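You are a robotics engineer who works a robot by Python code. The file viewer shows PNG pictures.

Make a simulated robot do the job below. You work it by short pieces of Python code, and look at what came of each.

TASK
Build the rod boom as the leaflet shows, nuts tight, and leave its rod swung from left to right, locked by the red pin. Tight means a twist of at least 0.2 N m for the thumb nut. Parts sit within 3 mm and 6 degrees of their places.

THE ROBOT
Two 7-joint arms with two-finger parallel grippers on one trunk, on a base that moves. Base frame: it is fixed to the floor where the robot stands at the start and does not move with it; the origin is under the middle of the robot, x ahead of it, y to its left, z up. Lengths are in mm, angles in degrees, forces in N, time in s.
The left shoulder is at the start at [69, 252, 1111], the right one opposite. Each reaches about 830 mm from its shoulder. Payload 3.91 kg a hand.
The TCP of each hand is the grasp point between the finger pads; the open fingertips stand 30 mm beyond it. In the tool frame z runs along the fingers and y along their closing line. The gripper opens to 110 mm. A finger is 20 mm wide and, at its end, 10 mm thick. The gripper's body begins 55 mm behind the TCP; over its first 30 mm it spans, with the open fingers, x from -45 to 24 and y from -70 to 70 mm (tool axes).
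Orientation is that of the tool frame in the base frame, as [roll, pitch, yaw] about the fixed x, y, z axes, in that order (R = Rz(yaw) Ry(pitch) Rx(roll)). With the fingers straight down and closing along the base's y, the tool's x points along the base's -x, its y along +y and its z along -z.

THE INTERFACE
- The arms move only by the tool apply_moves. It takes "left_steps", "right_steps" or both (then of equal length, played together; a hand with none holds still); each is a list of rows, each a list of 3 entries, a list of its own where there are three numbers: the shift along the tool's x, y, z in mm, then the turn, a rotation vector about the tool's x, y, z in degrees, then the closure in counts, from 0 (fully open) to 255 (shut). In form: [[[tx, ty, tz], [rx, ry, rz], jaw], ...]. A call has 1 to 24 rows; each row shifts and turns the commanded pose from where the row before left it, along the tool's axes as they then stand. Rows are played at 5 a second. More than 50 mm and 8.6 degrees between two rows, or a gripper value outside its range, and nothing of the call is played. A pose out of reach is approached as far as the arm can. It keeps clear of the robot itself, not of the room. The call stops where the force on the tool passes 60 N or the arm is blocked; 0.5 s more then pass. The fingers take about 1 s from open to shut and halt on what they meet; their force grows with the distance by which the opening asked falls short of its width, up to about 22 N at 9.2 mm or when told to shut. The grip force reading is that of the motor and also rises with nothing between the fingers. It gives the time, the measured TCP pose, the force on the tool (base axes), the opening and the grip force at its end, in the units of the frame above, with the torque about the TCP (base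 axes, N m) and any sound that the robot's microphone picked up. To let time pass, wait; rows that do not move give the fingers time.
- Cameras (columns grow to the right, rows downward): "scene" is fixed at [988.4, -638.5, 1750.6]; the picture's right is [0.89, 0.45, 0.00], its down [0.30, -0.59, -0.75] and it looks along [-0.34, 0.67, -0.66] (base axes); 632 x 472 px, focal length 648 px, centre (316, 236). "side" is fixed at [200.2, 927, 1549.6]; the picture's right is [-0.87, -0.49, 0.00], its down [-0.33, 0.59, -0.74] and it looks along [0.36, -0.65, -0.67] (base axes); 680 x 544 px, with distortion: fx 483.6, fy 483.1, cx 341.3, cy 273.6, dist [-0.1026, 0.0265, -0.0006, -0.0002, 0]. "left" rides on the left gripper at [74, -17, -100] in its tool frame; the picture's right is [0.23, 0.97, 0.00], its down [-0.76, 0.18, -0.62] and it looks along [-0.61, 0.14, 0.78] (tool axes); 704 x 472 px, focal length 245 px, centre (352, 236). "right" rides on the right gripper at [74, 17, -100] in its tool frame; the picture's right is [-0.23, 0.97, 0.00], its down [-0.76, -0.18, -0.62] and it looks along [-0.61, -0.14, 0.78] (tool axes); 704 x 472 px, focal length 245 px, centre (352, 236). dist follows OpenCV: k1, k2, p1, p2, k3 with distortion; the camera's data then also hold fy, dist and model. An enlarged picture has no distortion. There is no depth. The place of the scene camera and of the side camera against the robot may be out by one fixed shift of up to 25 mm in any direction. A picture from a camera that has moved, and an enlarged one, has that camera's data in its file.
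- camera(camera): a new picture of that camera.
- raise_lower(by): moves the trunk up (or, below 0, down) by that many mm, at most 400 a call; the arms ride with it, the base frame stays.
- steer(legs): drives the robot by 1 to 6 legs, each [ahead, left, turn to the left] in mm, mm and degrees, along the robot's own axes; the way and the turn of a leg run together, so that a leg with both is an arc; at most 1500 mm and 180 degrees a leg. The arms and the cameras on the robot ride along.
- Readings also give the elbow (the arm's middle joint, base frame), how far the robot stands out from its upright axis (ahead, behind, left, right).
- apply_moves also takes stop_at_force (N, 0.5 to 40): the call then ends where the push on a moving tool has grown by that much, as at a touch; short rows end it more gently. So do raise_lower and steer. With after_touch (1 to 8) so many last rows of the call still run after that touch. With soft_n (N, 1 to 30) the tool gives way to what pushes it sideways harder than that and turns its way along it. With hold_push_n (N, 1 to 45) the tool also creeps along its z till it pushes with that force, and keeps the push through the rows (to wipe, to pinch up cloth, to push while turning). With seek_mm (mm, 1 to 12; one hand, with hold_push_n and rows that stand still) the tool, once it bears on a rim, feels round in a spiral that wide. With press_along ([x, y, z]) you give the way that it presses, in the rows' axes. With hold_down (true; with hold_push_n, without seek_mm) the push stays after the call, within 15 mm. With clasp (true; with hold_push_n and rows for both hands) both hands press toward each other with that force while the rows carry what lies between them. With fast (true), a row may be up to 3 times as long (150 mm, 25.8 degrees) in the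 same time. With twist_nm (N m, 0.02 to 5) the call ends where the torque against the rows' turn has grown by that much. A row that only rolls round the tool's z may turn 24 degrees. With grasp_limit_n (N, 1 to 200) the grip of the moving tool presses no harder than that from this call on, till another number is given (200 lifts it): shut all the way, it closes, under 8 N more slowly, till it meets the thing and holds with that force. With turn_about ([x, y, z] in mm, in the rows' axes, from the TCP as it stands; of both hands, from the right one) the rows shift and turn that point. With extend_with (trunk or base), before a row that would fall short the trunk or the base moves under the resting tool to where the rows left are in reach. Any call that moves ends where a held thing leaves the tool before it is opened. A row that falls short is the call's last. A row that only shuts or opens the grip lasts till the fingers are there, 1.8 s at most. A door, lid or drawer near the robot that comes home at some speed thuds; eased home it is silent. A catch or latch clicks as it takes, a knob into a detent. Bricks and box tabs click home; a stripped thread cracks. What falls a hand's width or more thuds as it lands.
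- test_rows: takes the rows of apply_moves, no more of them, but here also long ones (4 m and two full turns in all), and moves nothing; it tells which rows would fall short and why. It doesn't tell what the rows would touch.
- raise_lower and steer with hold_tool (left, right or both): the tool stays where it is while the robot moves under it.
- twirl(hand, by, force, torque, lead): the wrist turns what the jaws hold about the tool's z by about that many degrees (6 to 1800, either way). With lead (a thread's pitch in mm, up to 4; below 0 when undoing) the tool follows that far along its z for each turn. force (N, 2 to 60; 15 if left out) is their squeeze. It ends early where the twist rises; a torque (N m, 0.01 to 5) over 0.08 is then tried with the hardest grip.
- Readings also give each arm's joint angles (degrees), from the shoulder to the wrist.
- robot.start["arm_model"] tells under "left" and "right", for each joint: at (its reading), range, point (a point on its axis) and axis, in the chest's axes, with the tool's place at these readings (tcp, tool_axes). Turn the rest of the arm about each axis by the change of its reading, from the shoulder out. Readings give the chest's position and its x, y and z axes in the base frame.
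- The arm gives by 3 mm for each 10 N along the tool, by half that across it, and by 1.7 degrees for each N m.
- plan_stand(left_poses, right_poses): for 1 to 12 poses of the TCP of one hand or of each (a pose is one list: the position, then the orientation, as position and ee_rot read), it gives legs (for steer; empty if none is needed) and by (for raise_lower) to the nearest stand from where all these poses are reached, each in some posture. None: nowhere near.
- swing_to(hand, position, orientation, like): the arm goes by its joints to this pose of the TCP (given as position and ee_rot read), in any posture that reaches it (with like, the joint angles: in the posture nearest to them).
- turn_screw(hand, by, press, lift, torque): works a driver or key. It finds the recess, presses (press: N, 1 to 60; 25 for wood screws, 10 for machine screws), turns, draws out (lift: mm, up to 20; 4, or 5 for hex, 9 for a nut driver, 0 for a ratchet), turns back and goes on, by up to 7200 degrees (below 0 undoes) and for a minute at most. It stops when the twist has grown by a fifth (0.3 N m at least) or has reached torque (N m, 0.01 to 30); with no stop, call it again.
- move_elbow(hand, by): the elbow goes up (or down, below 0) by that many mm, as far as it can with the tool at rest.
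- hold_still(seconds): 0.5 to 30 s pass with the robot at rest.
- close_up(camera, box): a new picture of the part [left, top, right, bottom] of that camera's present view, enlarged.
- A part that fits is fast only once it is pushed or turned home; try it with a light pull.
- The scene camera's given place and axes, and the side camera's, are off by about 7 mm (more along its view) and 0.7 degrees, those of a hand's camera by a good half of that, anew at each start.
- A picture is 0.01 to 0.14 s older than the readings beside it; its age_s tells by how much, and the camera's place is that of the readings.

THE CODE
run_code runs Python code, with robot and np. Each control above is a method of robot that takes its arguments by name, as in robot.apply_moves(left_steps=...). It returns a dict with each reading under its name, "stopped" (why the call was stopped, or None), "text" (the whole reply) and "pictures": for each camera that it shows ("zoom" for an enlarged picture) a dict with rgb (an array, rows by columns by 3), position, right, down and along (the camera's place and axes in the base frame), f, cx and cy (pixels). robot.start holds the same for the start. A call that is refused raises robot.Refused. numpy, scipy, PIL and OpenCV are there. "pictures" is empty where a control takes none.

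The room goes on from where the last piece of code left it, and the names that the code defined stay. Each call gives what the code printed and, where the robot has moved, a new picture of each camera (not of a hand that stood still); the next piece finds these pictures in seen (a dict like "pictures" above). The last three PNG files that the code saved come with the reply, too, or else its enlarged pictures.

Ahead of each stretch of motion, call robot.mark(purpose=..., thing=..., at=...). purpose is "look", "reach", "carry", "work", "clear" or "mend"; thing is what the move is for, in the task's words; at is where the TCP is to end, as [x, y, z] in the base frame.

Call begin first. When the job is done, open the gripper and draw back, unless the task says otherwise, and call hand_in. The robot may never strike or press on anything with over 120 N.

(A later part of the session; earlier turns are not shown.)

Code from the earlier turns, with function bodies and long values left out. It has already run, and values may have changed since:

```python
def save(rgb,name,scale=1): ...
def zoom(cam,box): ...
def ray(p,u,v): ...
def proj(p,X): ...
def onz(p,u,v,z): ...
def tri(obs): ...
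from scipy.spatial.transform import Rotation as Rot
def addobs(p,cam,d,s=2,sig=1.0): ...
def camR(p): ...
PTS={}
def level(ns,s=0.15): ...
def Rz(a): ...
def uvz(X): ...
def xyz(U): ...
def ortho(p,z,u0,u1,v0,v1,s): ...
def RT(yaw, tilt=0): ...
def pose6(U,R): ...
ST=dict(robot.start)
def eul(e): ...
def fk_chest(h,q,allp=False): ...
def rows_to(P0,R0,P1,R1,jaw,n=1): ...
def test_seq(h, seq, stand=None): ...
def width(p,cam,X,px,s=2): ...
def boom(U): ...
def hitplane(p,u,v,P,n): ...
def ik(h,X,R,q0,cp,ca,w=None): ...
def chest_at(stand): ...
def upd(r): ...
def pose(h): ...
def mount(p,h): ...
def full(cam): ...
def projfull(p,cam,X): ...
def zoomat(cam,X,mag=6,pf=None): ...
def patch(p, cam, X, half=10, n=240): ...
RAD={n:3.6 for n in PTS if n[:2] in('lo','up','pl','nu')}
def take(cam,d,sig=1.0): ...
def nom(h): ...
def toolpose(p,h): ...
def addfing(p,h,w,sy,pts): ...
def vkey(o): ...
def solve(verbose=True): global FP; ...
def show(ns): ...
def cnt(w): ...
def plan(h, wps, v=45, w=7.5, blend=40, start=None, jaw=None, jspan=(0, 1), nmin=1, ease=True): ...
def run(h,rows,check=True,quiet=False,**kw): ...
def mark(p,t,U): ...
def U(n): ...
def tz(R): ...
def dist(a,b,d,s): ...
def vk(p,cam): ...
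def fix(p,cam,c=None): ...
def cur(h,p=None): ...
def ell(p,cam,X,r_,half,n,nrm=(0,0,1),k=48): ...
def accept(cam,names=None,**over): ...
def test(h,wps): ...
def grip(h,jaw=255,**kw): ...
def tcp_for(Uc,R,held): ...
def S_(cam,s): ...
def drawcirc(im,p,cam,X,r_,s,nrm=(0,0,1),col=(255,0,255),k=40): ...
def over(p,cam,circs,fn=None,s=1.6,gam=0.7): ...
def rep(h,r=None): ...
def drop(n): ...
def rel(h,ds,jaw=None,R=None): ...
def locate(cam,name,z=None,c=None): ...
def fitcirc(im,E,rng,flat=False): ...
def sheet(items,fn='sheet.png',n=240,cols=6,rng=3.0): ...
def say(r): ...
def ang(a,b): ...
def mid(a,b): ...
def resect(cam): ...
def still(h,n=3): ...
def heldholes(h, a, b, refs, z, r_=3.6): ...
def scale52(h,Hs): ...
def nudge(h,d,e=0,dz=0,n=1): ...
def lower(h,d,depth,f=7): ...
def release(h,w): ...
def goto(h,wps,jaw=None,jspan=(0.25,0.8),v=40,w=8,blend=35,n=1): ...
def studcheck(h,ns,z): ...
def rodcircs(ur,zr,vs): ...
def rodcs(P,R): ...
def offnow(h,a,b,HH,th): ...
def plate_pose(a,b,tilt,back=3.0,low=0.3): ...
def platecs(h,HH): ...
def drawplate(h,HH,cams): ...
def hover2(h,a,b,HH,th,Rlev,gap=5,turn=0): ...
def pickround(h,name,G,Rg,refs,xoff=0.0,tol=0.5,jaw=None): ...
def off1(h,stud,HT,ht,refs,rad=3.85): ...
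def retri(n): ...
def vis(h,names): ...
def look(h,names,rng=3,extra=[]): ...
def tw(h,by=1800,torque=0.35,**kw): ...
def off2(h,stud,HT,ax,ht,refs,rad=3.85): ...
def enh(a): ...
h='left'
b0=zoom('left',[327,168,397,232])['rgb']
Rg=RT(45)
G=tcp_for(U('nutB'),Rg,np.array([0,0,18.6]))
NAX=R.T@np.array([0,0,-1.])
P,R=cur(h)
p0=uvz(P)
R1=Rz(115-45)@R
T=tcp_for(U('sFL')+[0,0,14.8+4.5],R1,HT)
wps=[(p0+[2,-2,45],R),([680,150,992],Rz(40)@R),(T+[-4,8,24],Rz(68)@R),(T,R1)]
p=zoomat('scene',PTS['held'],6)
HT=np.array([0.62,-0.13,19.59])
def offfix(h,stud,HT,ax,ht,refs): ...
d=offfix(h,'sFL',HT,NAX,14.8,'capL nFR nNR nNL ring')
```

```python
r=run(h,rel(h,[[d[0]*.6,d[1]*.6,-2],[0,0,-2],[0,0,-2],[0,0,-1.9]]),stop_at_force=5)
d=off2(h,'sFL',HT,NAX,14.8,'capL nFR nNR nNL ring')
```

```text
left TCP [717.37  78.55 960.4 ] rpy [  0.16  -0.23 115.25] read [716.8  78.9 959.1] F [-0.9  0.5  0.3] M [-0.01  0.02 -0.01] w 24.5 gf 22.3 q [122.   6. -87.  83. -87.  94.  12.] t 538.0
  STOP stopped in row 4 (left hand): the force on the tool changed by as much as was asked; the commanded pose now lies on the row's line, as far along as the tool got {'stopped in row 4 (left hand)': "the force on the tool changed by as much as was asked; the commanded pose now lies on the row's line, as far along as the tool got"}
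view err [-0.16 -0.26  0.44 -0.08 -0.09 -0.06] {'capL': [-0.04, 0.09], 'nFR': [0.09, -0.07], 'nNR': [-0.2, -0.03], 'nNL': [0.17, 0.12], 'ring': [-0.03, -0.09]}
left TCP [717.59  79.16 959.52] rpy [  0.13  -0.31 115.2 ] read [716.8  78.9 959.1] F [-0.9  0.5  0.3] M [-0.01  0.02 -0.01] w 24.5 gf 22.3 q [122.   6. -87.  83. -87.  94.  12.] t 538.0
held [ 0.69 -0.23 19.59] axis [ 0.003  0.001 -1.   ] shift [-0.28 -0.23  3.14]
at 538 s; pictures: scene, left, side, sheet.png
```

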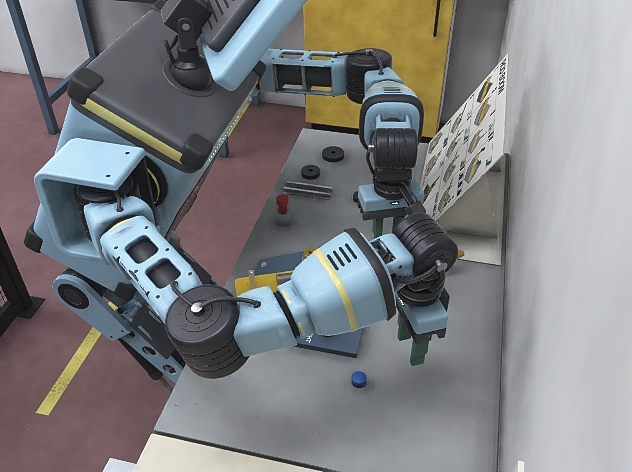

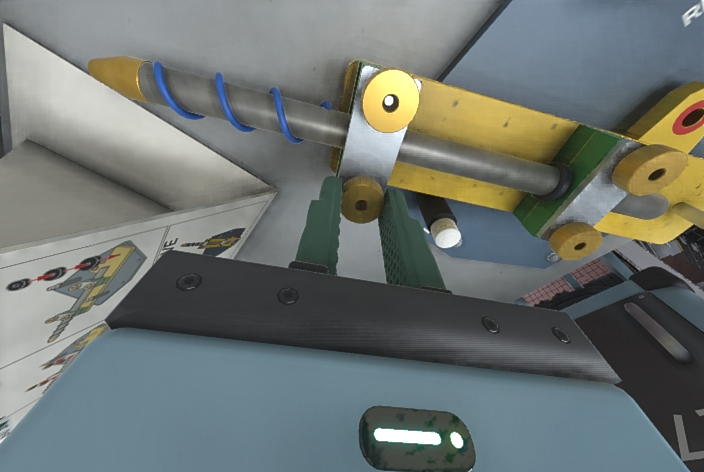

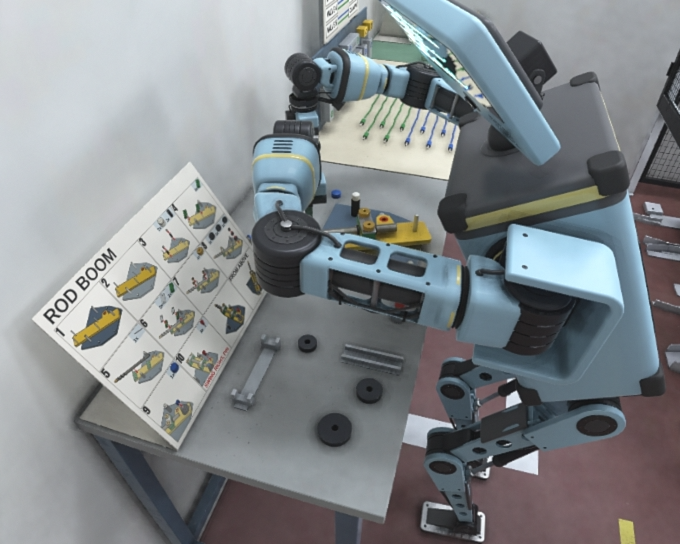

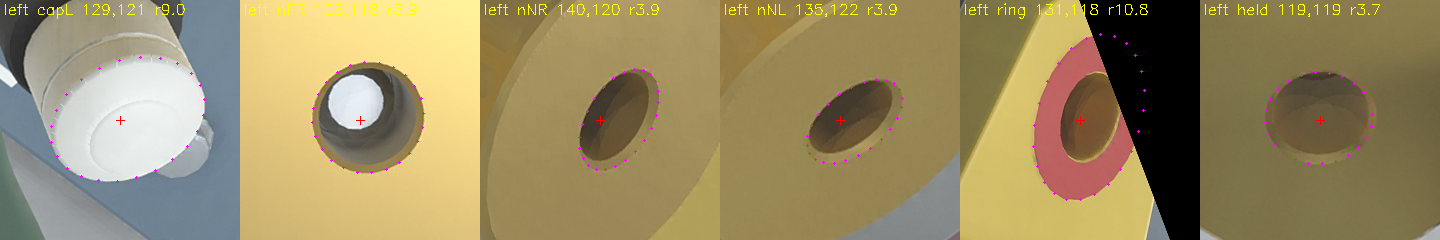

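```python
mark('work','tighten thumb nut',[717.8,78.5,954.5])
r=tw(h,torque=0.35)
c=U('sFL');PTS['nFL']=xyz([c[0],c[1],936.2]);RAD['nFL']=3.85
look(h,'capL nFR nNR nNL b2',extra=[(h,'nFL')])
for z in (935,936,937): print(z,uvz(locate(h,'nFL',z=z)).round(2))
if not r['stopped'] and 935<uvz(cur(h)[0])[2]-19.6<938:
    r=tw(h,torque=0.35)
    look(h,'capL nFR nNR nNL b2',extra=[(h,'nFL')])
    for z in (935,936,937): print(z,uvz(locate(h,'nFL',z=z)).round(2))
b1_=zoom('left',[327,168,397,232])['rgb']
save(np.hstack([b0,b1_]),'cmp.png',1)
```

```text
stopped: None {'fingers rolled': 1240.0, 'strokes': 8}
left TCP [718.42  77.52 956.34] rpy [  0.25   0.99 -45.59] read [718.7  77.3 955.2] F [-0.8 -0.1 -0.6] M [ 0.   -0.03 -0.02] w 38.7 gf 0.1 q [ 118.    6.  -82.   83.  -92.   98. -148.] t 603.4
view err [ 0.73 -0.13 -0.27  0.02  0.05  0.01] {'capL': [0.08, -0.06], 'nFR': [-0.05, 0.04], 'nNR': [0.13, -0.05], 'nNL': [-0.16, 0.08]}
left TCP [718.52  78.21 956.2 ] rpy [  0.36   1.07 -45.62] read [718.7  77.3 955.2] F [-0.8 -0.1 -0.6] M [ 0.   -0.03 -0.02] w 38.7 gf 0.1 q [ 118.    6.  -82.   83.  -92.   98. -148.] t 603.4
935 [718.86  78.29 935.  ]
936 [718.34  78.56 936.  ]
937 [717.81  78.84 937.  ]
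stopped: it turns too hard, or the strokes slip, at about 0.23 N m {'fingers rolled': 399.0, 'strokes': 5}
left TCP [716.63  78.03 954.55] rpy [ 0.18  0.15 56.35] read [717.7  76.7 955.1] F [-0.  -0.2 -0.9] M [-0.02  0.   -0.01] w 38.6 gf 0.1 q [117.   6. -81.  83. -93.  99. -46.] t 646.2
view err [-0.4   0.53  0.36  0.03 -0.01 -0.08] {'capL': [0.04, 0.14], 'nFR': [0.0, -0.0], 'b2': [-0.05, -0.12]}
left TCP [717.44  78.35 954.44] rpy [ 0.19  0.2  56.35] read [717.7  76.7 955.1] F [-0.  -0.2 -0.9] M [-0.02  0.   -0.01] w 38.6 gf 0.1 q [117.   6. -81.  83. -93.  99. -46.] t 646.2
935 [717.95  79.2  935.  ]
936 [717.77  78.6  936.  ]
937 [717.59  78.01 937.  ]
at 646 s; pictures: scene, left, side, sheet.png, cmp.png
```

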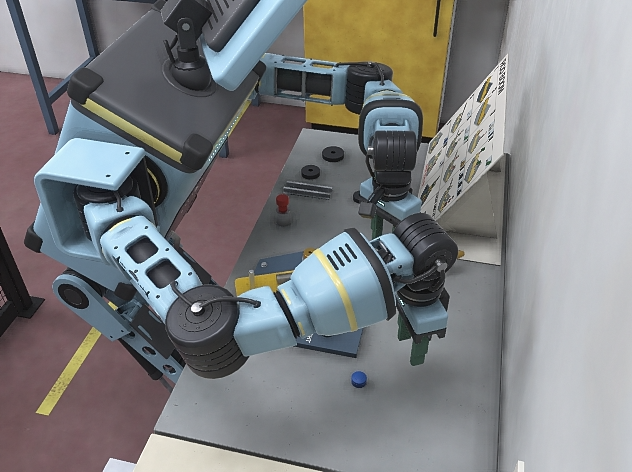

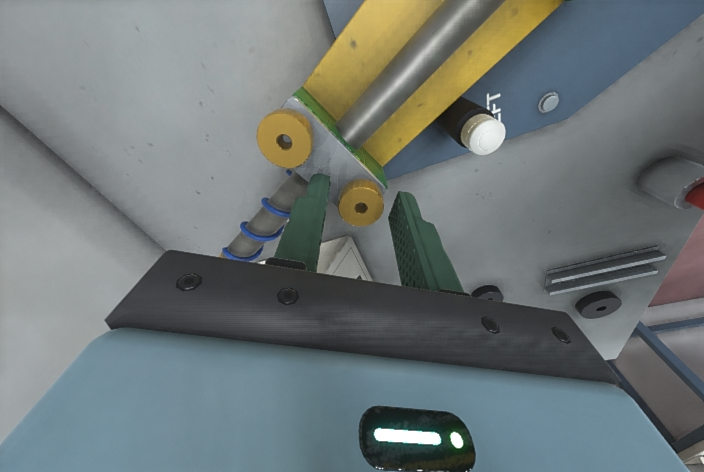

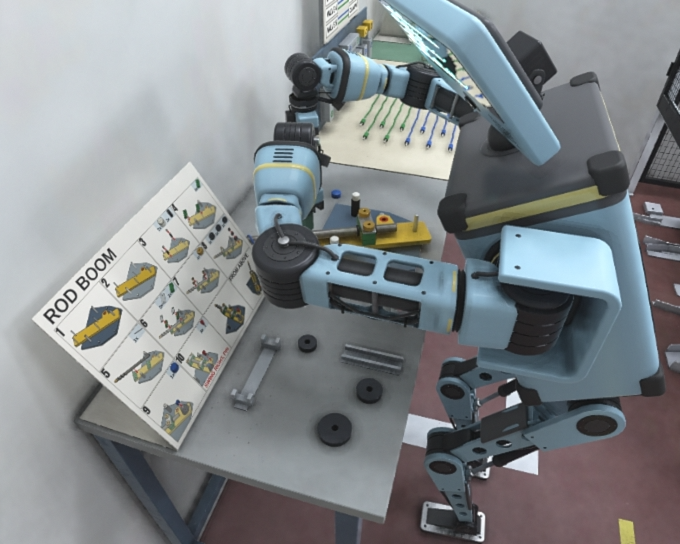

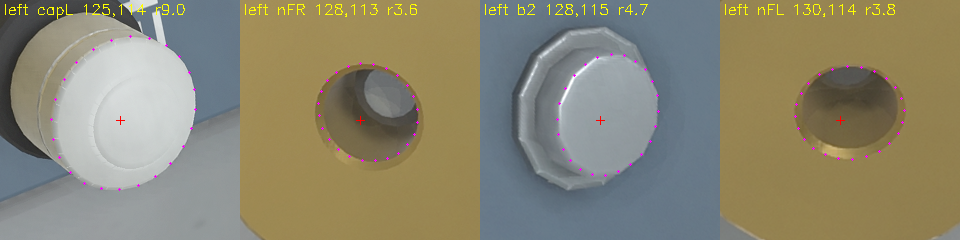

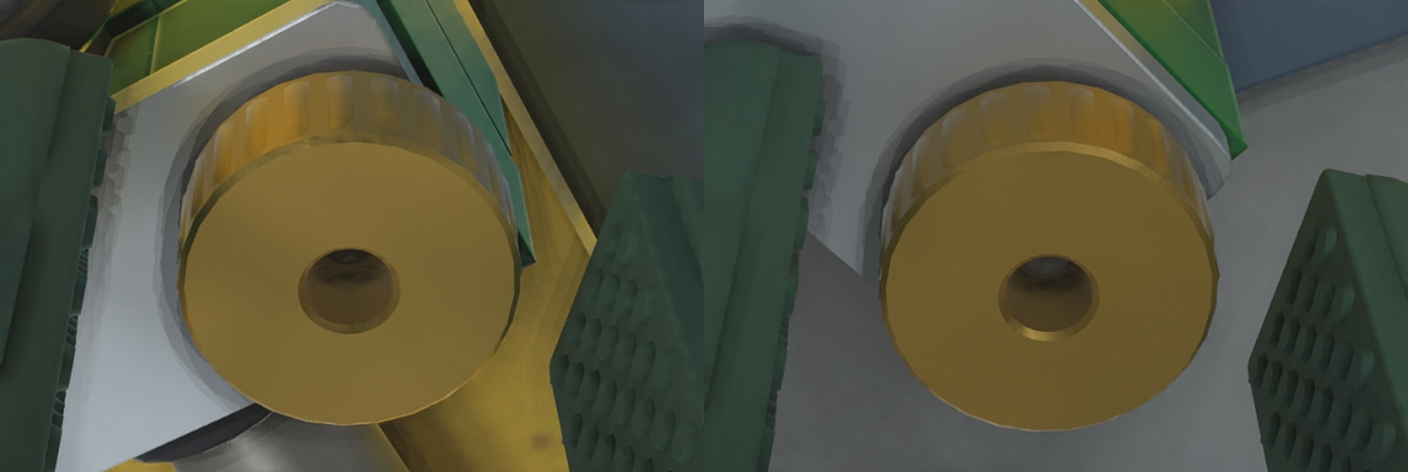

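```python
PTS['nFL']=xyz([c[0],c[1],935.9])
r=grip(h)
a0=zoom('left',[327,168,397,232])['rgb']
r=run(h,[[[0,0,0],[0,0,3],255]]*16,twist_nm=0.26)
a1=zoom('left',[327,168,397,232])['rgb']
save(np.hstack([a0,a1]),'cmp.png',1)
```

```text
left TCP [716.77  78.07 954.61] rpy [ 0.19  0.15 56.36] read [717.6  76.7 955.1] F [ 0.   0.6 -0.1] M [0.01 0.01 0.01] w 24.2 gf 22.2 q [117.   6. -81.  83. -93.  99. -46.] t 646.8
  STOP None {'left_mean force': [-0.05, -0.26, -0.01]}
left TCP [716.23  76.97 954.84] rpy [ 0.21  0.13 53.5 ] read [717.6  76.6 955.1] F [-1.  -0.4  0.6] M [ 0.04  0.04 -0.07] w 24.2 gf 22.6 q [117.   6. -81.  83. -93.  99. -49.] t 647.7
  STOP stopped in row 3 (left hand): the torque grew by the amount asked; the commanded pose is now the measured one {'stopped in row 3 (left hand)': 'the torque grew by the amount asked; the commanded pose is now the measured one'}
at 648 s; pictures: scene, left, side, cmp.png
```

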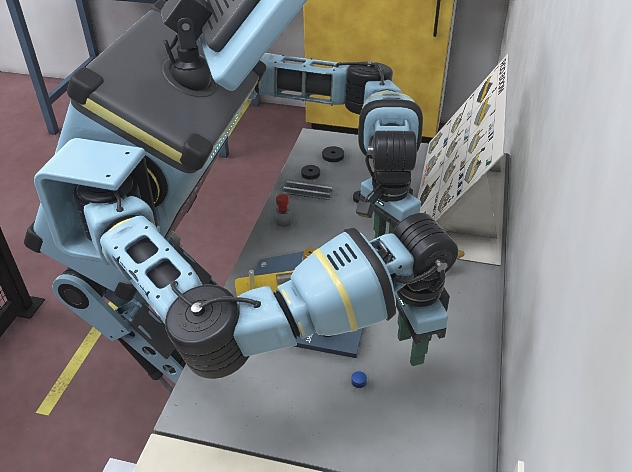

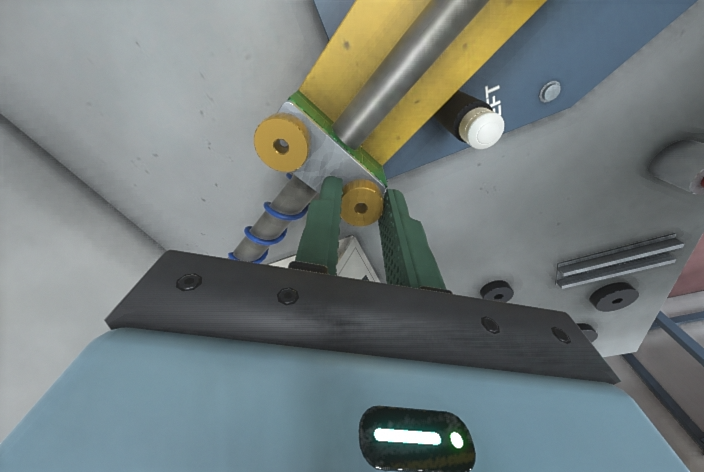

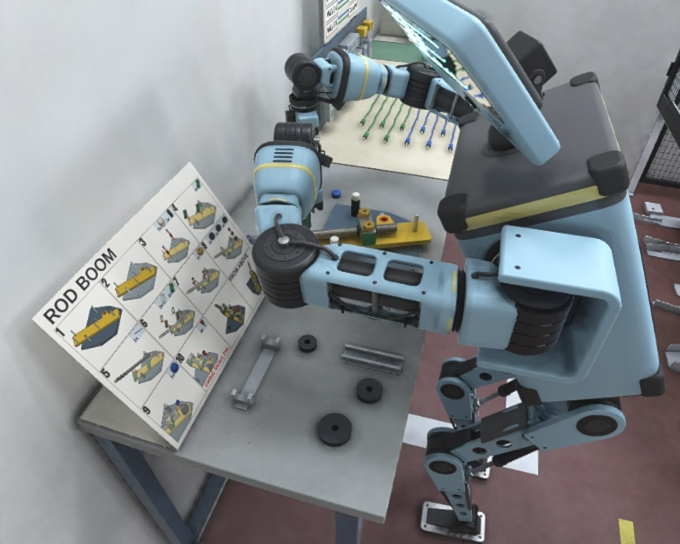

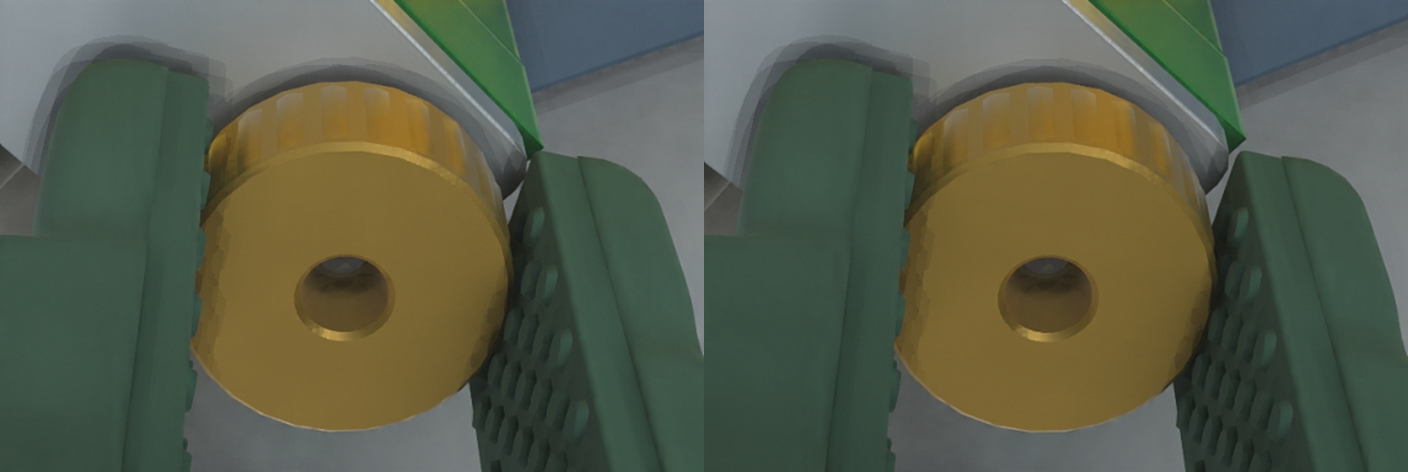

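```python
release(h,42)
P,R=cur(h);p0=uvz(P)
Rg=RT(60)
wps=[(p0+[0,0,42],R),([665,290,990],Rg),([624.8,467.3,945],Rg)]
print(test(h,wps))
mark('reach','large black disc',[524.8,467.3,882.3])
r=goto(h,wps,jaw=cnt(74),blend=25)
print(ST['robot x, y, heading'])
r=upd(robot.steer(legs=[[-100,0,0]]));print(r['stopped'],ST['robot x, y, heading'],uvz(ST['robot x, y, heading'][:2]+[0]))
rep('left');rep('right')
look(h,'dL dM dS',rng=6)
```

```text
every row is in reach
left TCP [626.23 467.34 948.49] rpy [-0.05 -0.12 60.06] read [625.9 465.9 947.8] F [-0.2  1.   0.2] M [ 0.01 -0.01  0.01] w 74.4 gf 0.1 q [112.  75. -77. 124. -88.  97. -71.] t 651.5
[187.8, 156.4, 13.0]
None [88.1, 138.5, 13.1] [117.56093273 114.5569164    0.        ]
left TCP [525.4  468.38 948.53] rpy [-0.2  -0.19 60.1 ] read [526.6 466.6 948.5] F [-0.1  0.  -0.1] M [-0.02 -0.01  0.01] w 74.4 gf 0.1 q [113.  75. -77. 124. -88.  97. -71.] t 653.0
right TCP [ 698.06 -193.22  984.96] rpy [ 0.04  0.11 30.16] read [ 696.6 -193.5  985.8] F [-1.2  0.3  0.3] M [-0.   -0.02 -0.02] w 41.4 gf 0.0 q [ 118.   45.  -77.   83.   88. -103.    8.] t 653.0
view err [-1.28 -0.88 -0.2   0.01 -0.01 -0.  ] {'dL': [-0.01, -0.01]}
left TCP [526.46 467.1  947.96] rpy [-0.16 -0.15 60.06] read [526.6 466.6 948.5] F [-0.1  0.  -0.1] M [-0.02 -0.01  0.01] w 74.4 gf 0.1 q [113.  75. -77. 124. -88.  97. -71.] t 653.0
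at 653 s; pictures: scene, right, left, side, sheet.png
```

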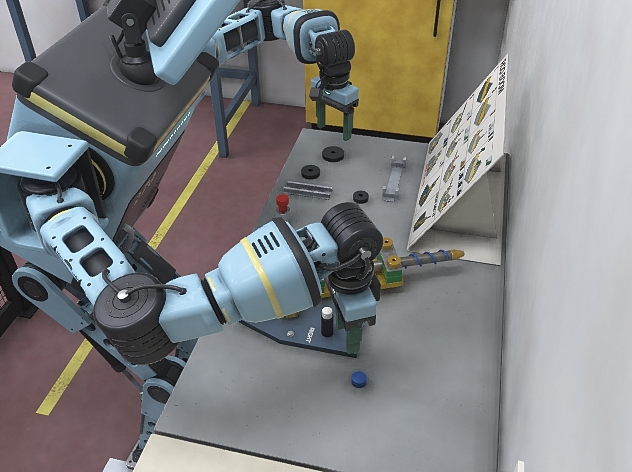

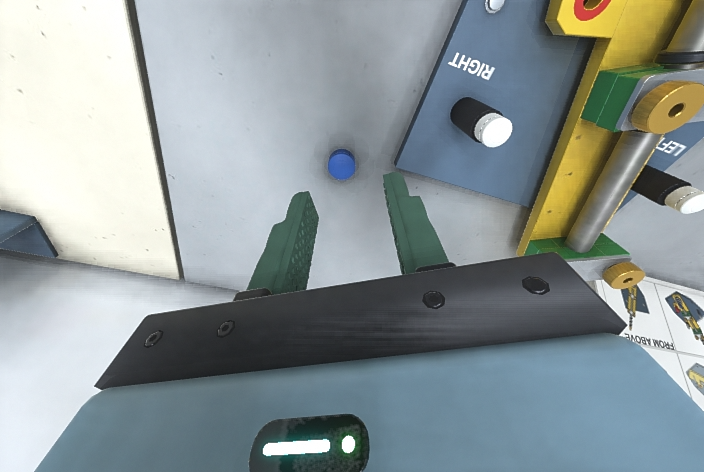

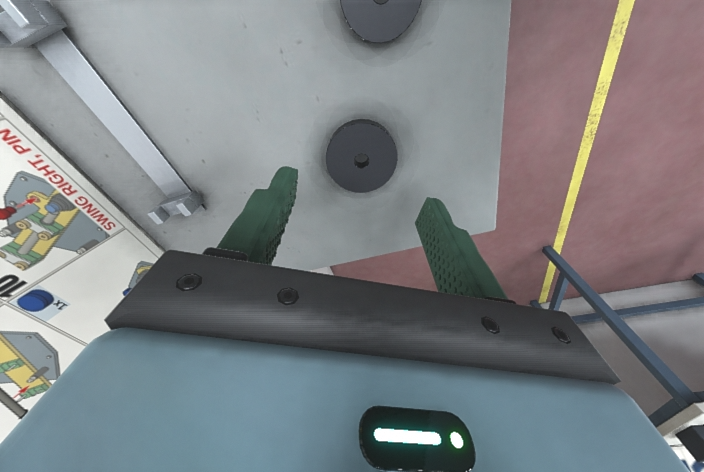

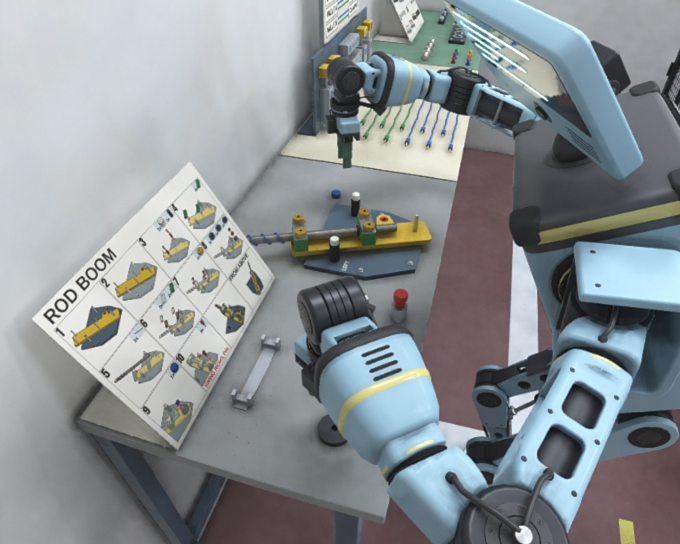

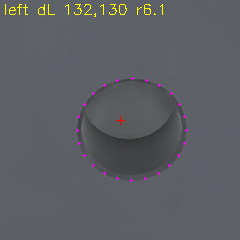

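```python
p=zoom('side',[195,222,265,278]); save(p['rgb'],'l8.png',1)
p=zoom('side',[135,385,205,441]); save(p['rgb'],'l9.png',1)
p=zoom('side',[170,340,240,396]); save(p['rgb'],'l10.png',1)
```

```text
at 653 s; pictures: l8.png, l9.png, l10.png
```

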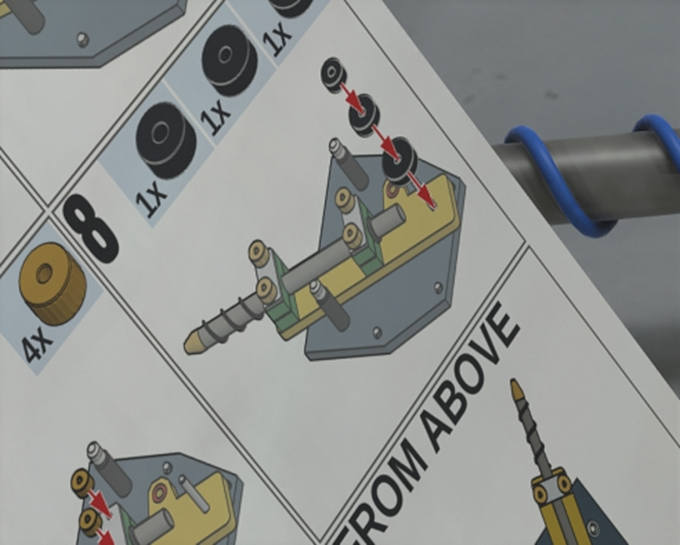

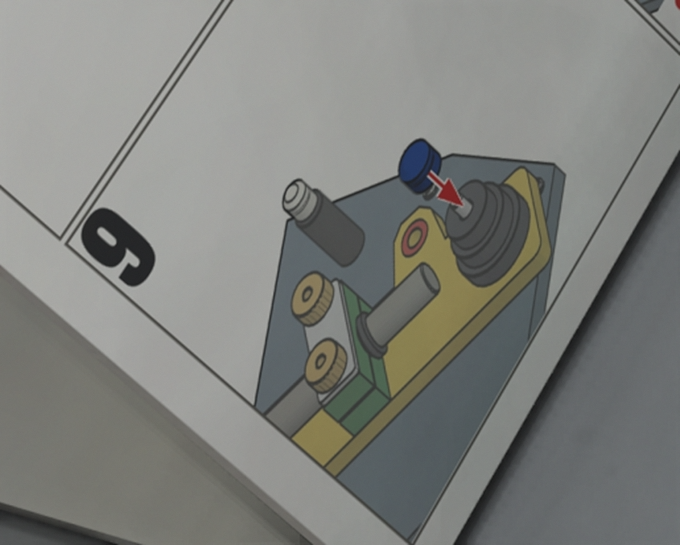

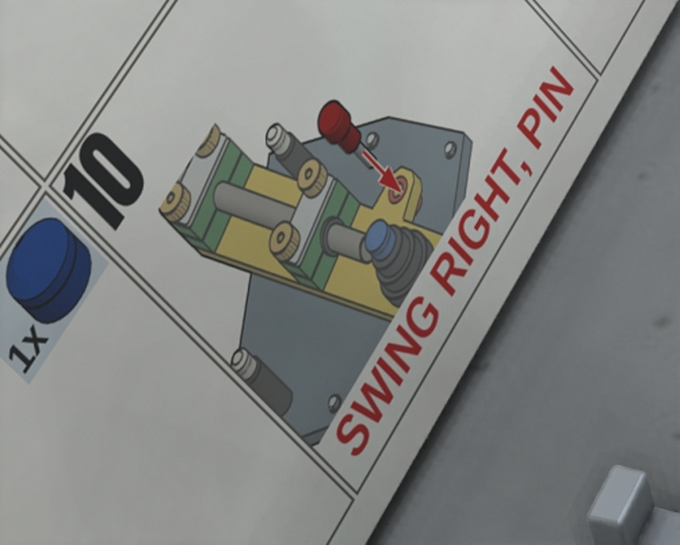

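```python
G=tcp_for(U('dL'),Rg,np.array([0,0,20.5]));print(G,RAD['dL'],RAD['dM'],RAD['dS'])
r=run(h,plan(h,[(G+[0,0,26],Rg)],v=25,ease=False),quiet=True)
HT=pickround('left','dL',G,Rg,'dM',xoff=0,tol=1.2)
P,R=cur(h);NAX=R.T@np.array([0,0,-1.]);print(NAX.round(3))
```

```text
[524.77253827 467.30650347 882.32840814] 5.8 5.8 5.8
left TCP [526.85 466.36 883.02] rpy [-0.17 -0.21 60.  ] read [524.8 467.3 882.4] F [-0.2 -0.1  0.6] M [-0.05  0.01 -0.01] w 74.4 gf 0.1 q [105.  75. -80. 124. -96.  88. -71.] t 655.7
view err [ 0.51  0.64  0.06 -0.01  0.01  0.  ] {'dL': [0.0, 0.01]}
left TCP [526.33 467.15 883.26] rpy [-0.13 -0.18 59.99] read [524.8 467.3 882.4] F [-0.2 -0.1  0.6] M [-0.05  0.01 -0.01] w 74.4 gf 0.1 q [105.  75. -80. 124. -96.  88. -71.] t 655.7
dL in tool [ 0.72  1.46 21.43]
left TCP [526.88 466.91 882.35] rpy [ 0.31  0.22 59.95] read [525.9 465.3 882.2] F [-0.7 -0.   0.3] M [ 0.06 -0.    0.01] w 55.5 gf 22.0 q [104.  75. -80. 124. -95.  89. -71.] t 656.8
  STOP None {'left_mean force': [-0.1, 0.11, 0.18]}
held top in tool [ 0.97  0.02 20.52]
[-0.004 -0.005  1.   ]
at 657 s; pictures: scene, left, side, sheet.png
```

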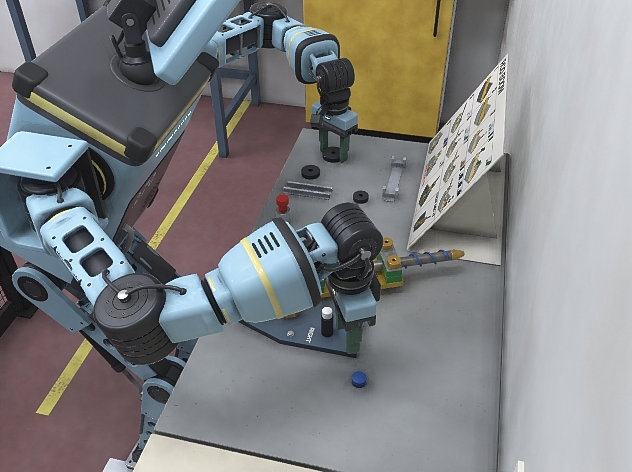

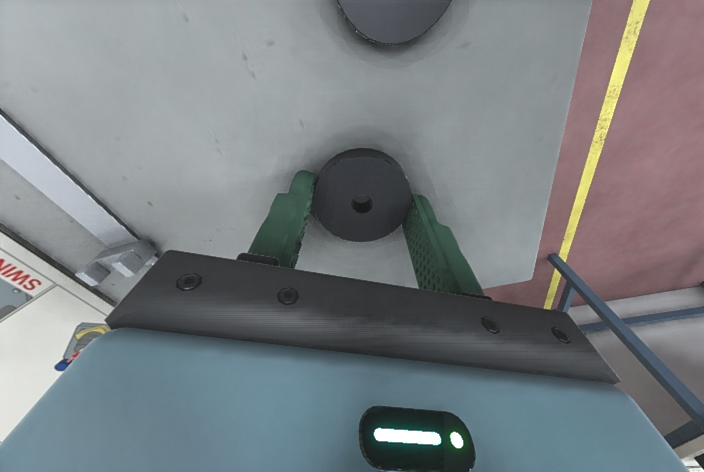

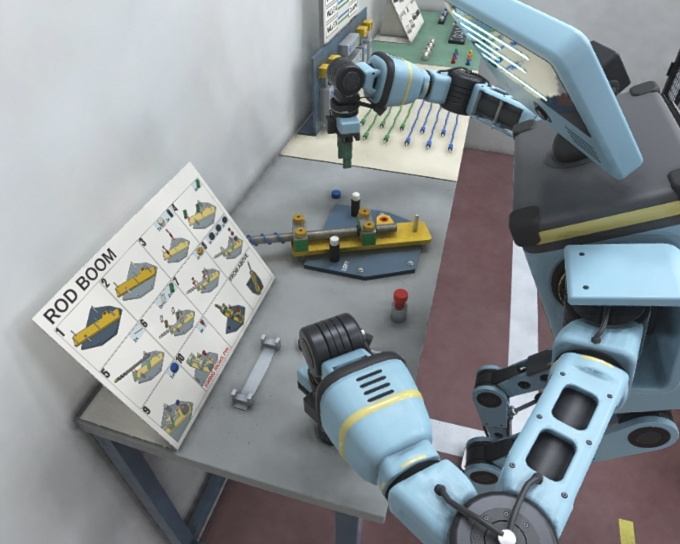

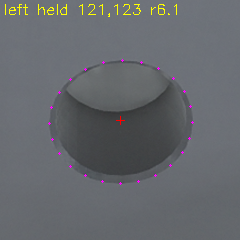

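```python
P,R=cur(h);p0=uvz(P)
R1=Rz(-10)@R
T=tcp_for(U('pv')+[0,0,12+5],R1,HT);print(T)
wps=[(p0+[0,-4,45],R),([515,300,990],R),(T+[2,25,22],R1),(T,R1)]
print(test(h,wps+[(T-[0,0,53],R1)]))
mark('carry','large black disc onto the post',T-[0,0,52.5])
r=goto(h,wps,blend=45)
print(uvz(ST['left_elbow']))
REF='capL capR nFR nFL nNR nNL ring b1 b2 b4'
d=off2(h,'pv',HT,NAX,12,REF,rad=6.1)
p=zoomat('side',PTS['held'],6); save(p['rgb'],'z_side.png',1)
p=zoomat('scene',PTS['held'],6); save(p['rgb'],'z_scene.png',1)
```

```text
[488.47171477 -56.62040388 969.09155486]
every row is in reach
Traceback (most recent call last):
  File "code136", line 7, in <module>
    r=goto(h,wps,blend=45)
  File "code62", line 5, in goto
    return run(h,rows+[[[0,0,0],[0,0,0],rows[-1][2]]]*n)
  File "code19", line 41, in run
    if 'every row' not in t: raise RuntimeError(t)
                             ^^^^^^^^^^^^^^^^^^^^^
RuntimeError: left hand would fall short: row 17 (row 17: the arm would meet the robot's body; short by 5.0 mm and 0.0 degrees; another posture of the arm reaches the last pose; with extend_with the robot looks for a place from which the rows are in reach)
at 657 s; pictures: scene, side
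```

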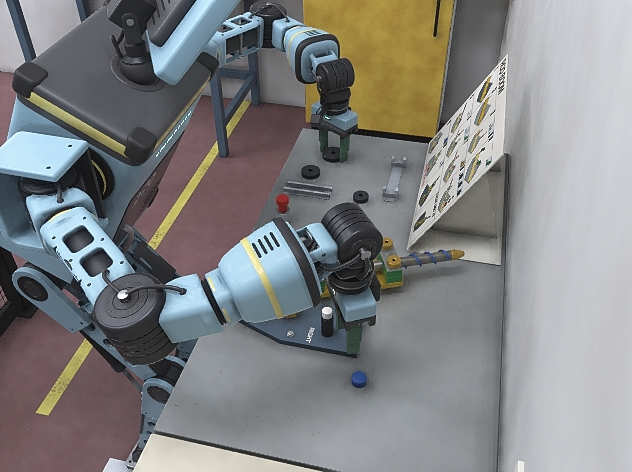

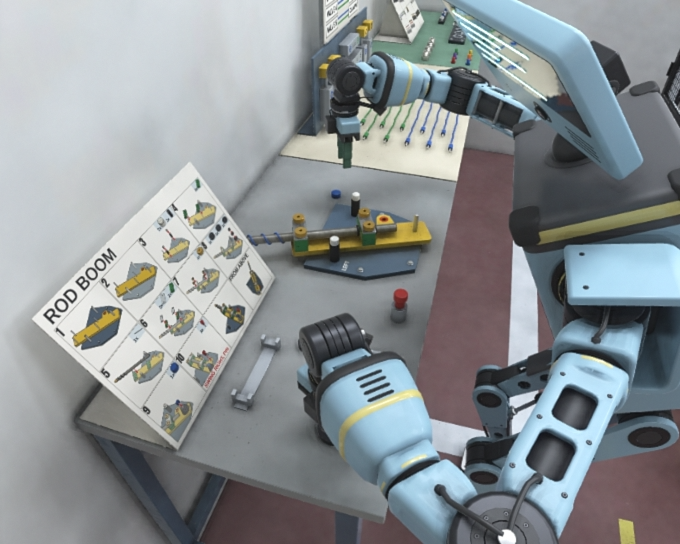

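```python
for dy in (-60,-35,-10,0,20,40):
    R1=Rz(dy)@R;T=tcp_for(U('pv')+[0,0,12+5],R1,HT)
    wps=[(p0+[0,-4,45],R),([515,300,990],R),(T+[2,25,22],R1),(T,R1)]
    rows=plan(h,wps,v=40,w=8,blend=45)
    P2,R2=xyz(T),R1
    rows+=[[[0,0,27],[0,0,0],255]]*2
    print(60+dy,len(rows),robot.test_rows(left_steps=rows)['text'][:200])
print(uvz(ST['right_elbow']),ST['chest position'],uvz(ST['chest position']))
```

```text
0 19 left hand would fall short: row 17 (row 17: the arm would meet the robot's body; short by 8.0 mm and 0.0 degrees; another posture of the arm reaches the last pose; with extend_with the robot looks for
25 19 left hand would fall short: row 17 (row 17: the arm would meet the robot's body; short by 6.0 mm and 0.0 degrees; another posture of the arm reaches the last pose; with extend_with the robot looks for
50 19 left hand would fall short: row 17 (row 17: the arm would meet the robot's body; short by 5.0 mm and 0.0 degrees; another posture of the arm reaches the last pose; with extend_with the robot looks for
60 19 left hand would fall short: row 17 (row 17: the arm would meet the robot's body; short by 4.0 mm and 0.0 degrees; another posture of the arm reaches the last pose; with extend_with the robot looks for
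80 19 every row is in reach
100 19 every row is in reach
[ 439.94468763 -356.60437719 1110.        ] [137.6, 148.8, 1116.8] [ 168.10324905  113.20997155 1116.8       ]
at 657 s; pictures: scene, side
```

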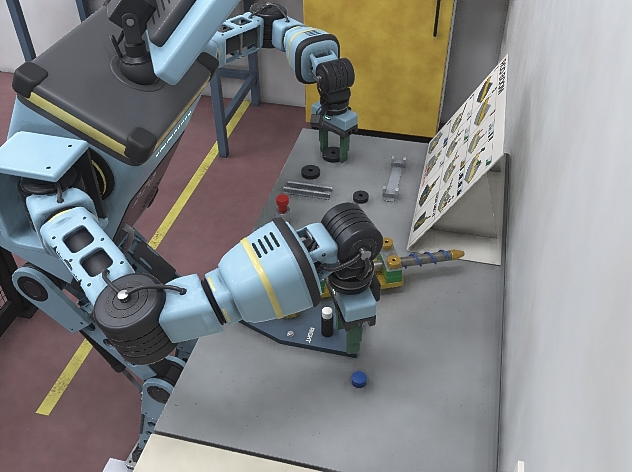

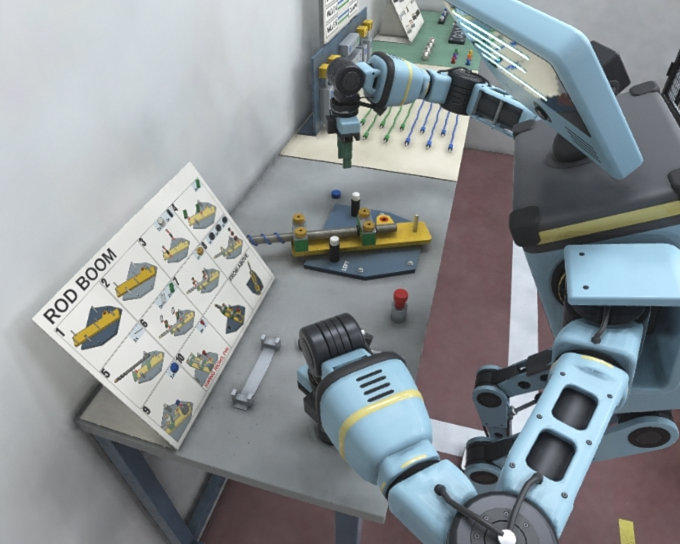

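```python
mark('carry','large black disc onto the post',[488.4,-56.6,916.6])
r=goto(h,[(p0+[0,-3,40],R),([522,440,965],R)],blend=30,n=0)
r=upd(robot.steer(legs=[[0,-70,0]]));print(r['stopped'],ST['robot x, y, heading'],uvz(ST['robot x, y, heading'][:2]+[0]))
rep('left')
P,R=cur(h)
R1=RT(50)@Rot.from_rotvec(np.cross(NAX,[0,0,1.])).as_matrix()
print(uvz(R1@NAX))
T=tcp_for(U('pv')+[0,0,12+6],R1,HT)
wps=[([505,220,990],R),(T+[2,25,20],R1),(T,R1)]
rows=plan(h,wps,v=40,w=8,blend=45)+[[[0,0,27],[0,0,0],255]]*2
print(robot.test_rows(left_steps=rows)['text'][:200])
r=goto(h,wps,blend=45)
print(uvz(ST['left_elbow']))
REF='capL capR nFR nFL nNR nNL ring b1 b2 b4'
d=off2(h,'pv',HT,NAX,12,REF,rad=6.1)
p=zoomat('side',PTS['held'],6); save(p['rgb'],'z_side.png',1)
p=zoomat('scene',PTS['held'],6); save(p['rgb'],'z_scene.png',1)
```

```text
left TCP [520.7  439.85 964.06] rpy [ 0.34  0.14 59.94] read [520.8 438.2 963.8] F [ 0.5  0.8 -2.7] M [ 0.01 -0.02  0.02] w 55.5 gf 22.0 q [115.  71. -76. 126. -85.  99. -65.] t 658.1
None [98.6, 65.4, 13.1] [110.98708808  40.99983268   0.        ]
left TCP [522.07 368.83 964.76] rpy [ 0.37  0.15 59.87] read [521.  368.3 964.4] F [-0.4  0.2 -2.3] M [ 0.01  0.01 -0.01] w 55.5 gf 21.7 q [115.  71. -76. 126. -85.  99. -65.] t 659.7
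[ 0.00000005 -0.         -1.        ]
every row is in reach
left TCP [490.82 -55.72 968.07] rpy [ 0.28  0.43 50.25] read [490.4 -56.6 968.5] F [ 0.4 -0.3 -2.6] M [-0.   -0.01 -0.01] w 55.5 gf 21.7 q [122.  -2. -83.  97. -86.  97. -29.] t 662.7
[ 516.6192889   248.56661148 1120.2       ]
view err [ 0.57  0.48 -0.38  0.04  0.03 -0.08] {'capR': [0.05, 0.23], 'ring': [-0.08, -0.04], 'b4': [0.03, -0.11]}
left TCP [490.17 -55.36 968.69] rpy [ 0.27  0.46 50.32] read [490.4 -56.6 968.5] F [ 0.4 -0.3 -2.6] M [-0.   -0.01 -0.01] w 55.5 gf 21.7 q [122.  -2. -83.  97. -86.  97. -29.] t 662.7
held [ 1.21 -0.04 20.53] axis [-0.002 -0.004 -1.   ] shift [-1.52 -0.91 -4.6 ]
at 663 s; pictures: scene, right, left, side, sheet.png, z_side.png, z_scene.png
```

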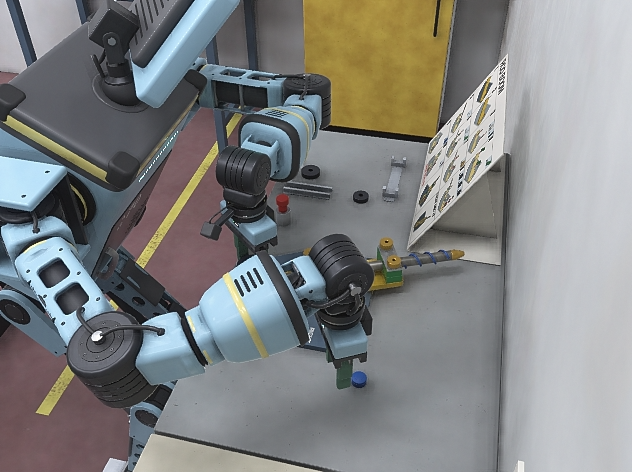

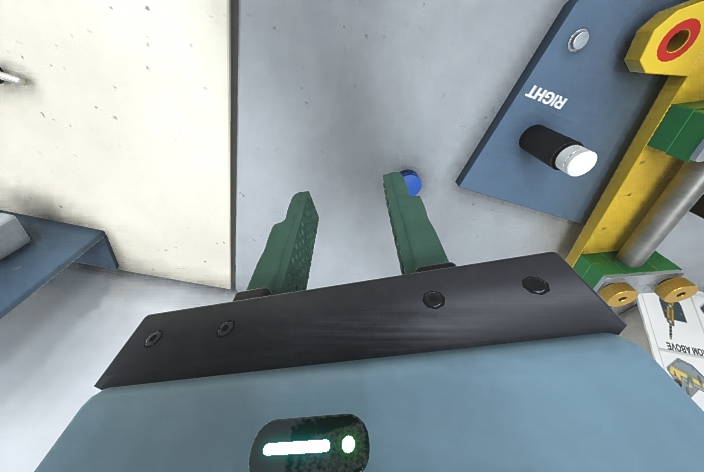

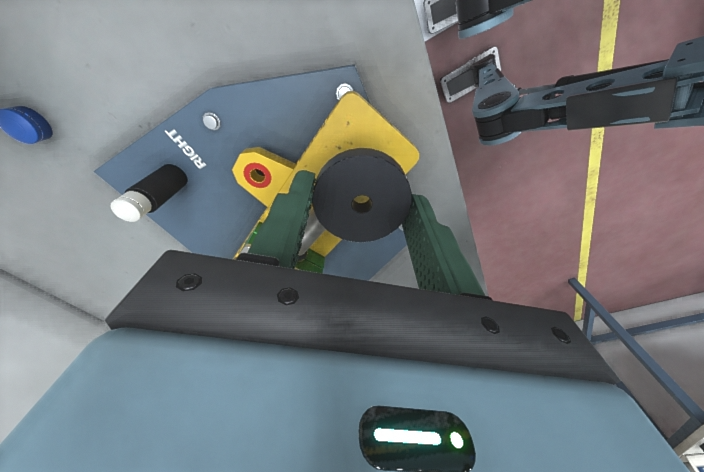

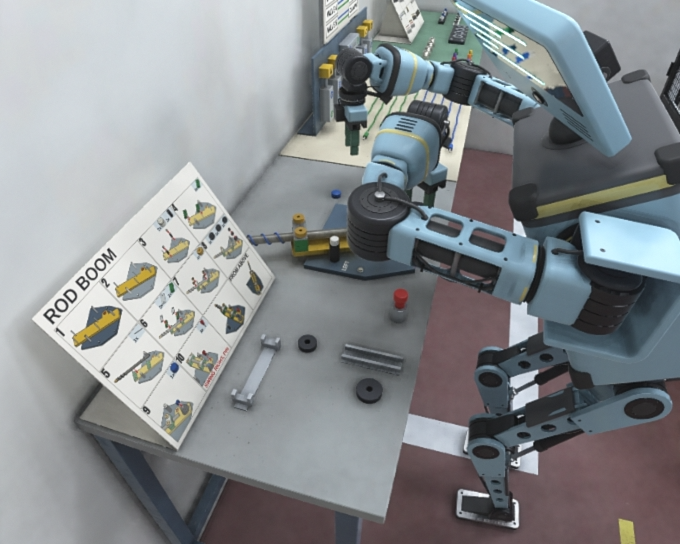

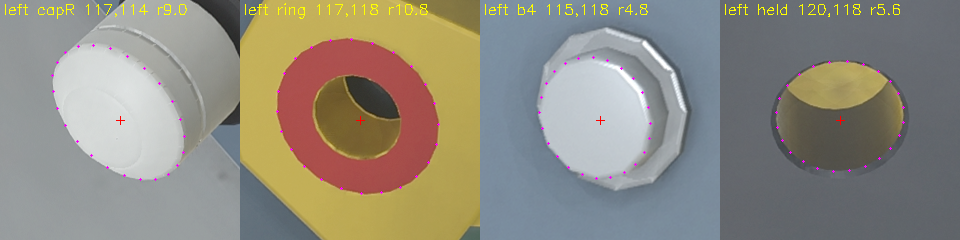

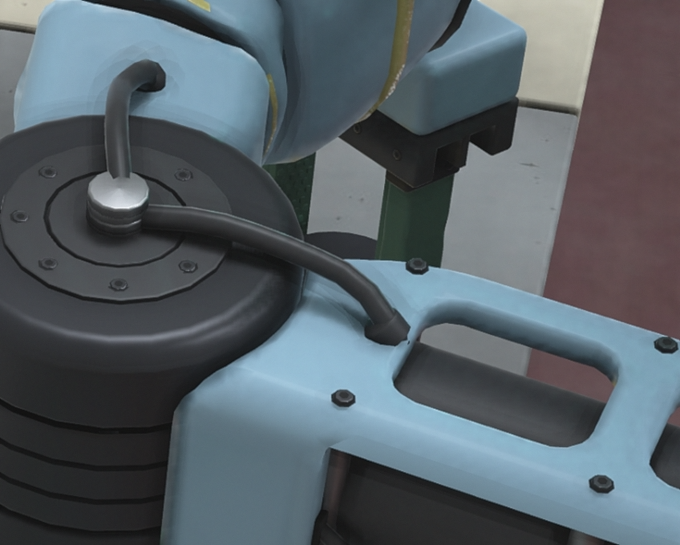

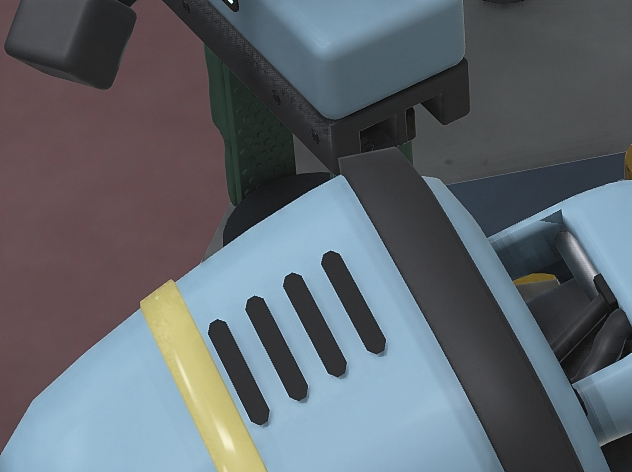

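```python
d=offfix(h,'pv',HT,NAX,12,'capR ring b4')
nudge(h,d,dz=-1.5)
d=offfix(h,'pv',HT,NAX,12,'capR ring b4')
p=zoomat('left',PTS['held'],6); save(p['rgb'],'z_h.png',1)
```

```text
view err [ 0.63  0.51 -0.49  0.06  0.04 -0.12] {'capR': [0.06, 0.16], 'ring': [-0.11, -0.02], 'b4': [0.07, -0.11]}
left TCP [490.05 -55.4  968.76] rpy [ 0.25  0.48 50.37] read [490.4 -56.6 968.5] F [ 0.4 -0.3 -2.6] M [-0.   -0.01 -0.01] w 55.5 gf 21.7 q [122.  -2. -83.  97. -86.  97. -29.] t 662.7
shift [-1.52 -1.08 -4.67]
view err [ 0.1   0.41 -0.81  0.05  0.02 -0.13] {'capR': [0.07, 0.34], 'ring': [-0.06, -0.04], 'b4': [-0.0, -0.12]}
left TCP [488.07 -56.84 966.43] rpy [ 0.32  0.43 50.34] read [488.1 -57.4 966.7] F [ 0.7  0.3 -2.2] M [-0.03  0.02  0.02] w 55.5 gf 22.1 q [122.  -3. -83.  98. -87.  97. -29.] t 663.6
shift [ 0.48  0.31 -2.34]
at 664 s; pictures: scene, side, sheet.png, z_h.png
```

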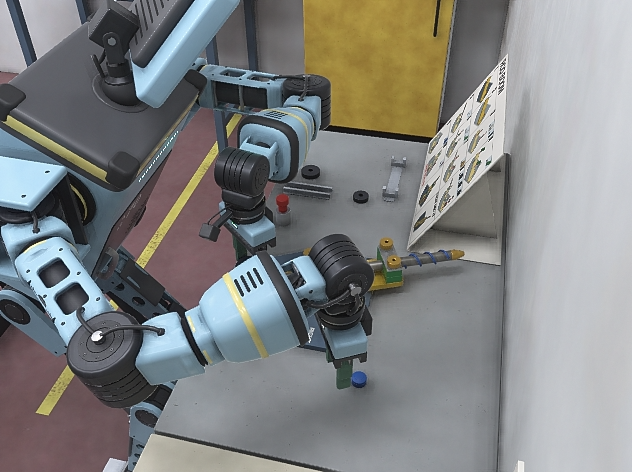

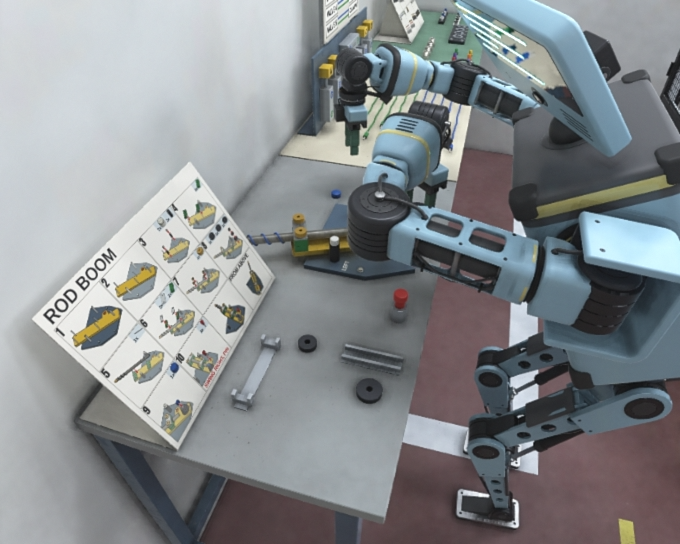

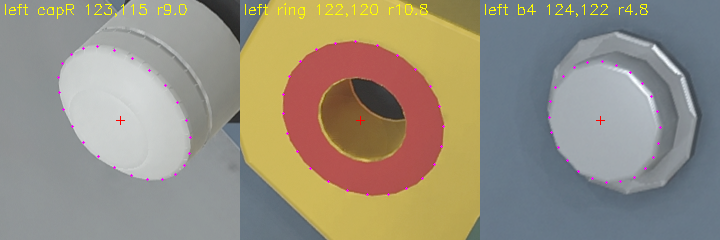

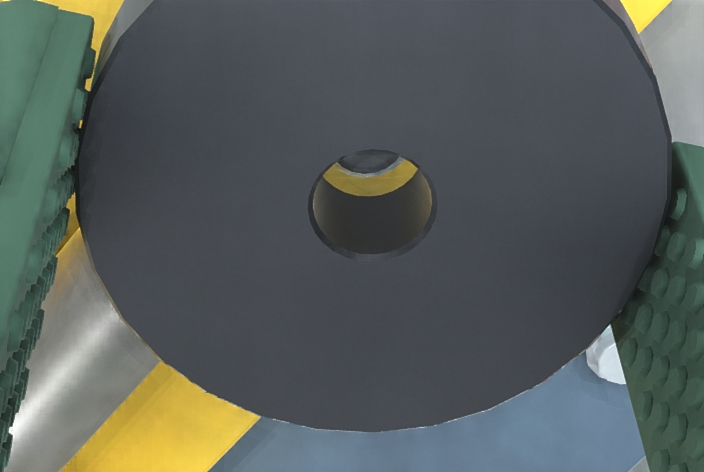

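```python
def slide(h,d,depth,f=7):
    n=int(np.ceil((depth-5-3)/5))
    return run(h,rel(h,[[d[0],d[1],-2],[0,0,-3]]+[[0,0,-(depth-8)/n]]*n+[[0,0,-2],[0,0,-1]]),stop_at_force=f)
r=slide(h,d*0.7,-d[2]+47.5+1.0)
look(h,'capR ring b4');P,R=cur(h);print('disc bottom',uvz(P+R@HT)[2]-12)
p=zoomat('left',P+R@HT,3); save(p['rgb'],'z_h.png',1)
```

```text
left TCP [487.26 -55.37 915.82] rpy [ 0.29  0.33 50.27] read [487.4 -57.8 915.6] F [ 3.7  0.9 -0.3] M [ 0.01 -0.08  0.03] w 55.5 gf 22.5 q [117.  -2. -88.  99. -92.  93. -28.] t 666.5
view err [-0.72 -0.36 -1.08  0.05  0.   -0.13] {'capR': [0.07, 0.33], 'ring': [-0.08, -0.07], 'b4': [0.0, -0.09]}
left TCP [487.57 -56.61 916.03] rpy [ 0.23  0.35 50.33] read [487.4 -57.8 915.6] F [ 3.7  0.9 -0.3] M [ 0.01 -0.08  0.03] w 55.5 gf 22.5 q [117.  -2. -88.  99. -92.  93. -28.] t 666.5
disc bottom 883.511868590702
at 667 s; pictures: scene, left, side, sheet.png, z_h.png
```

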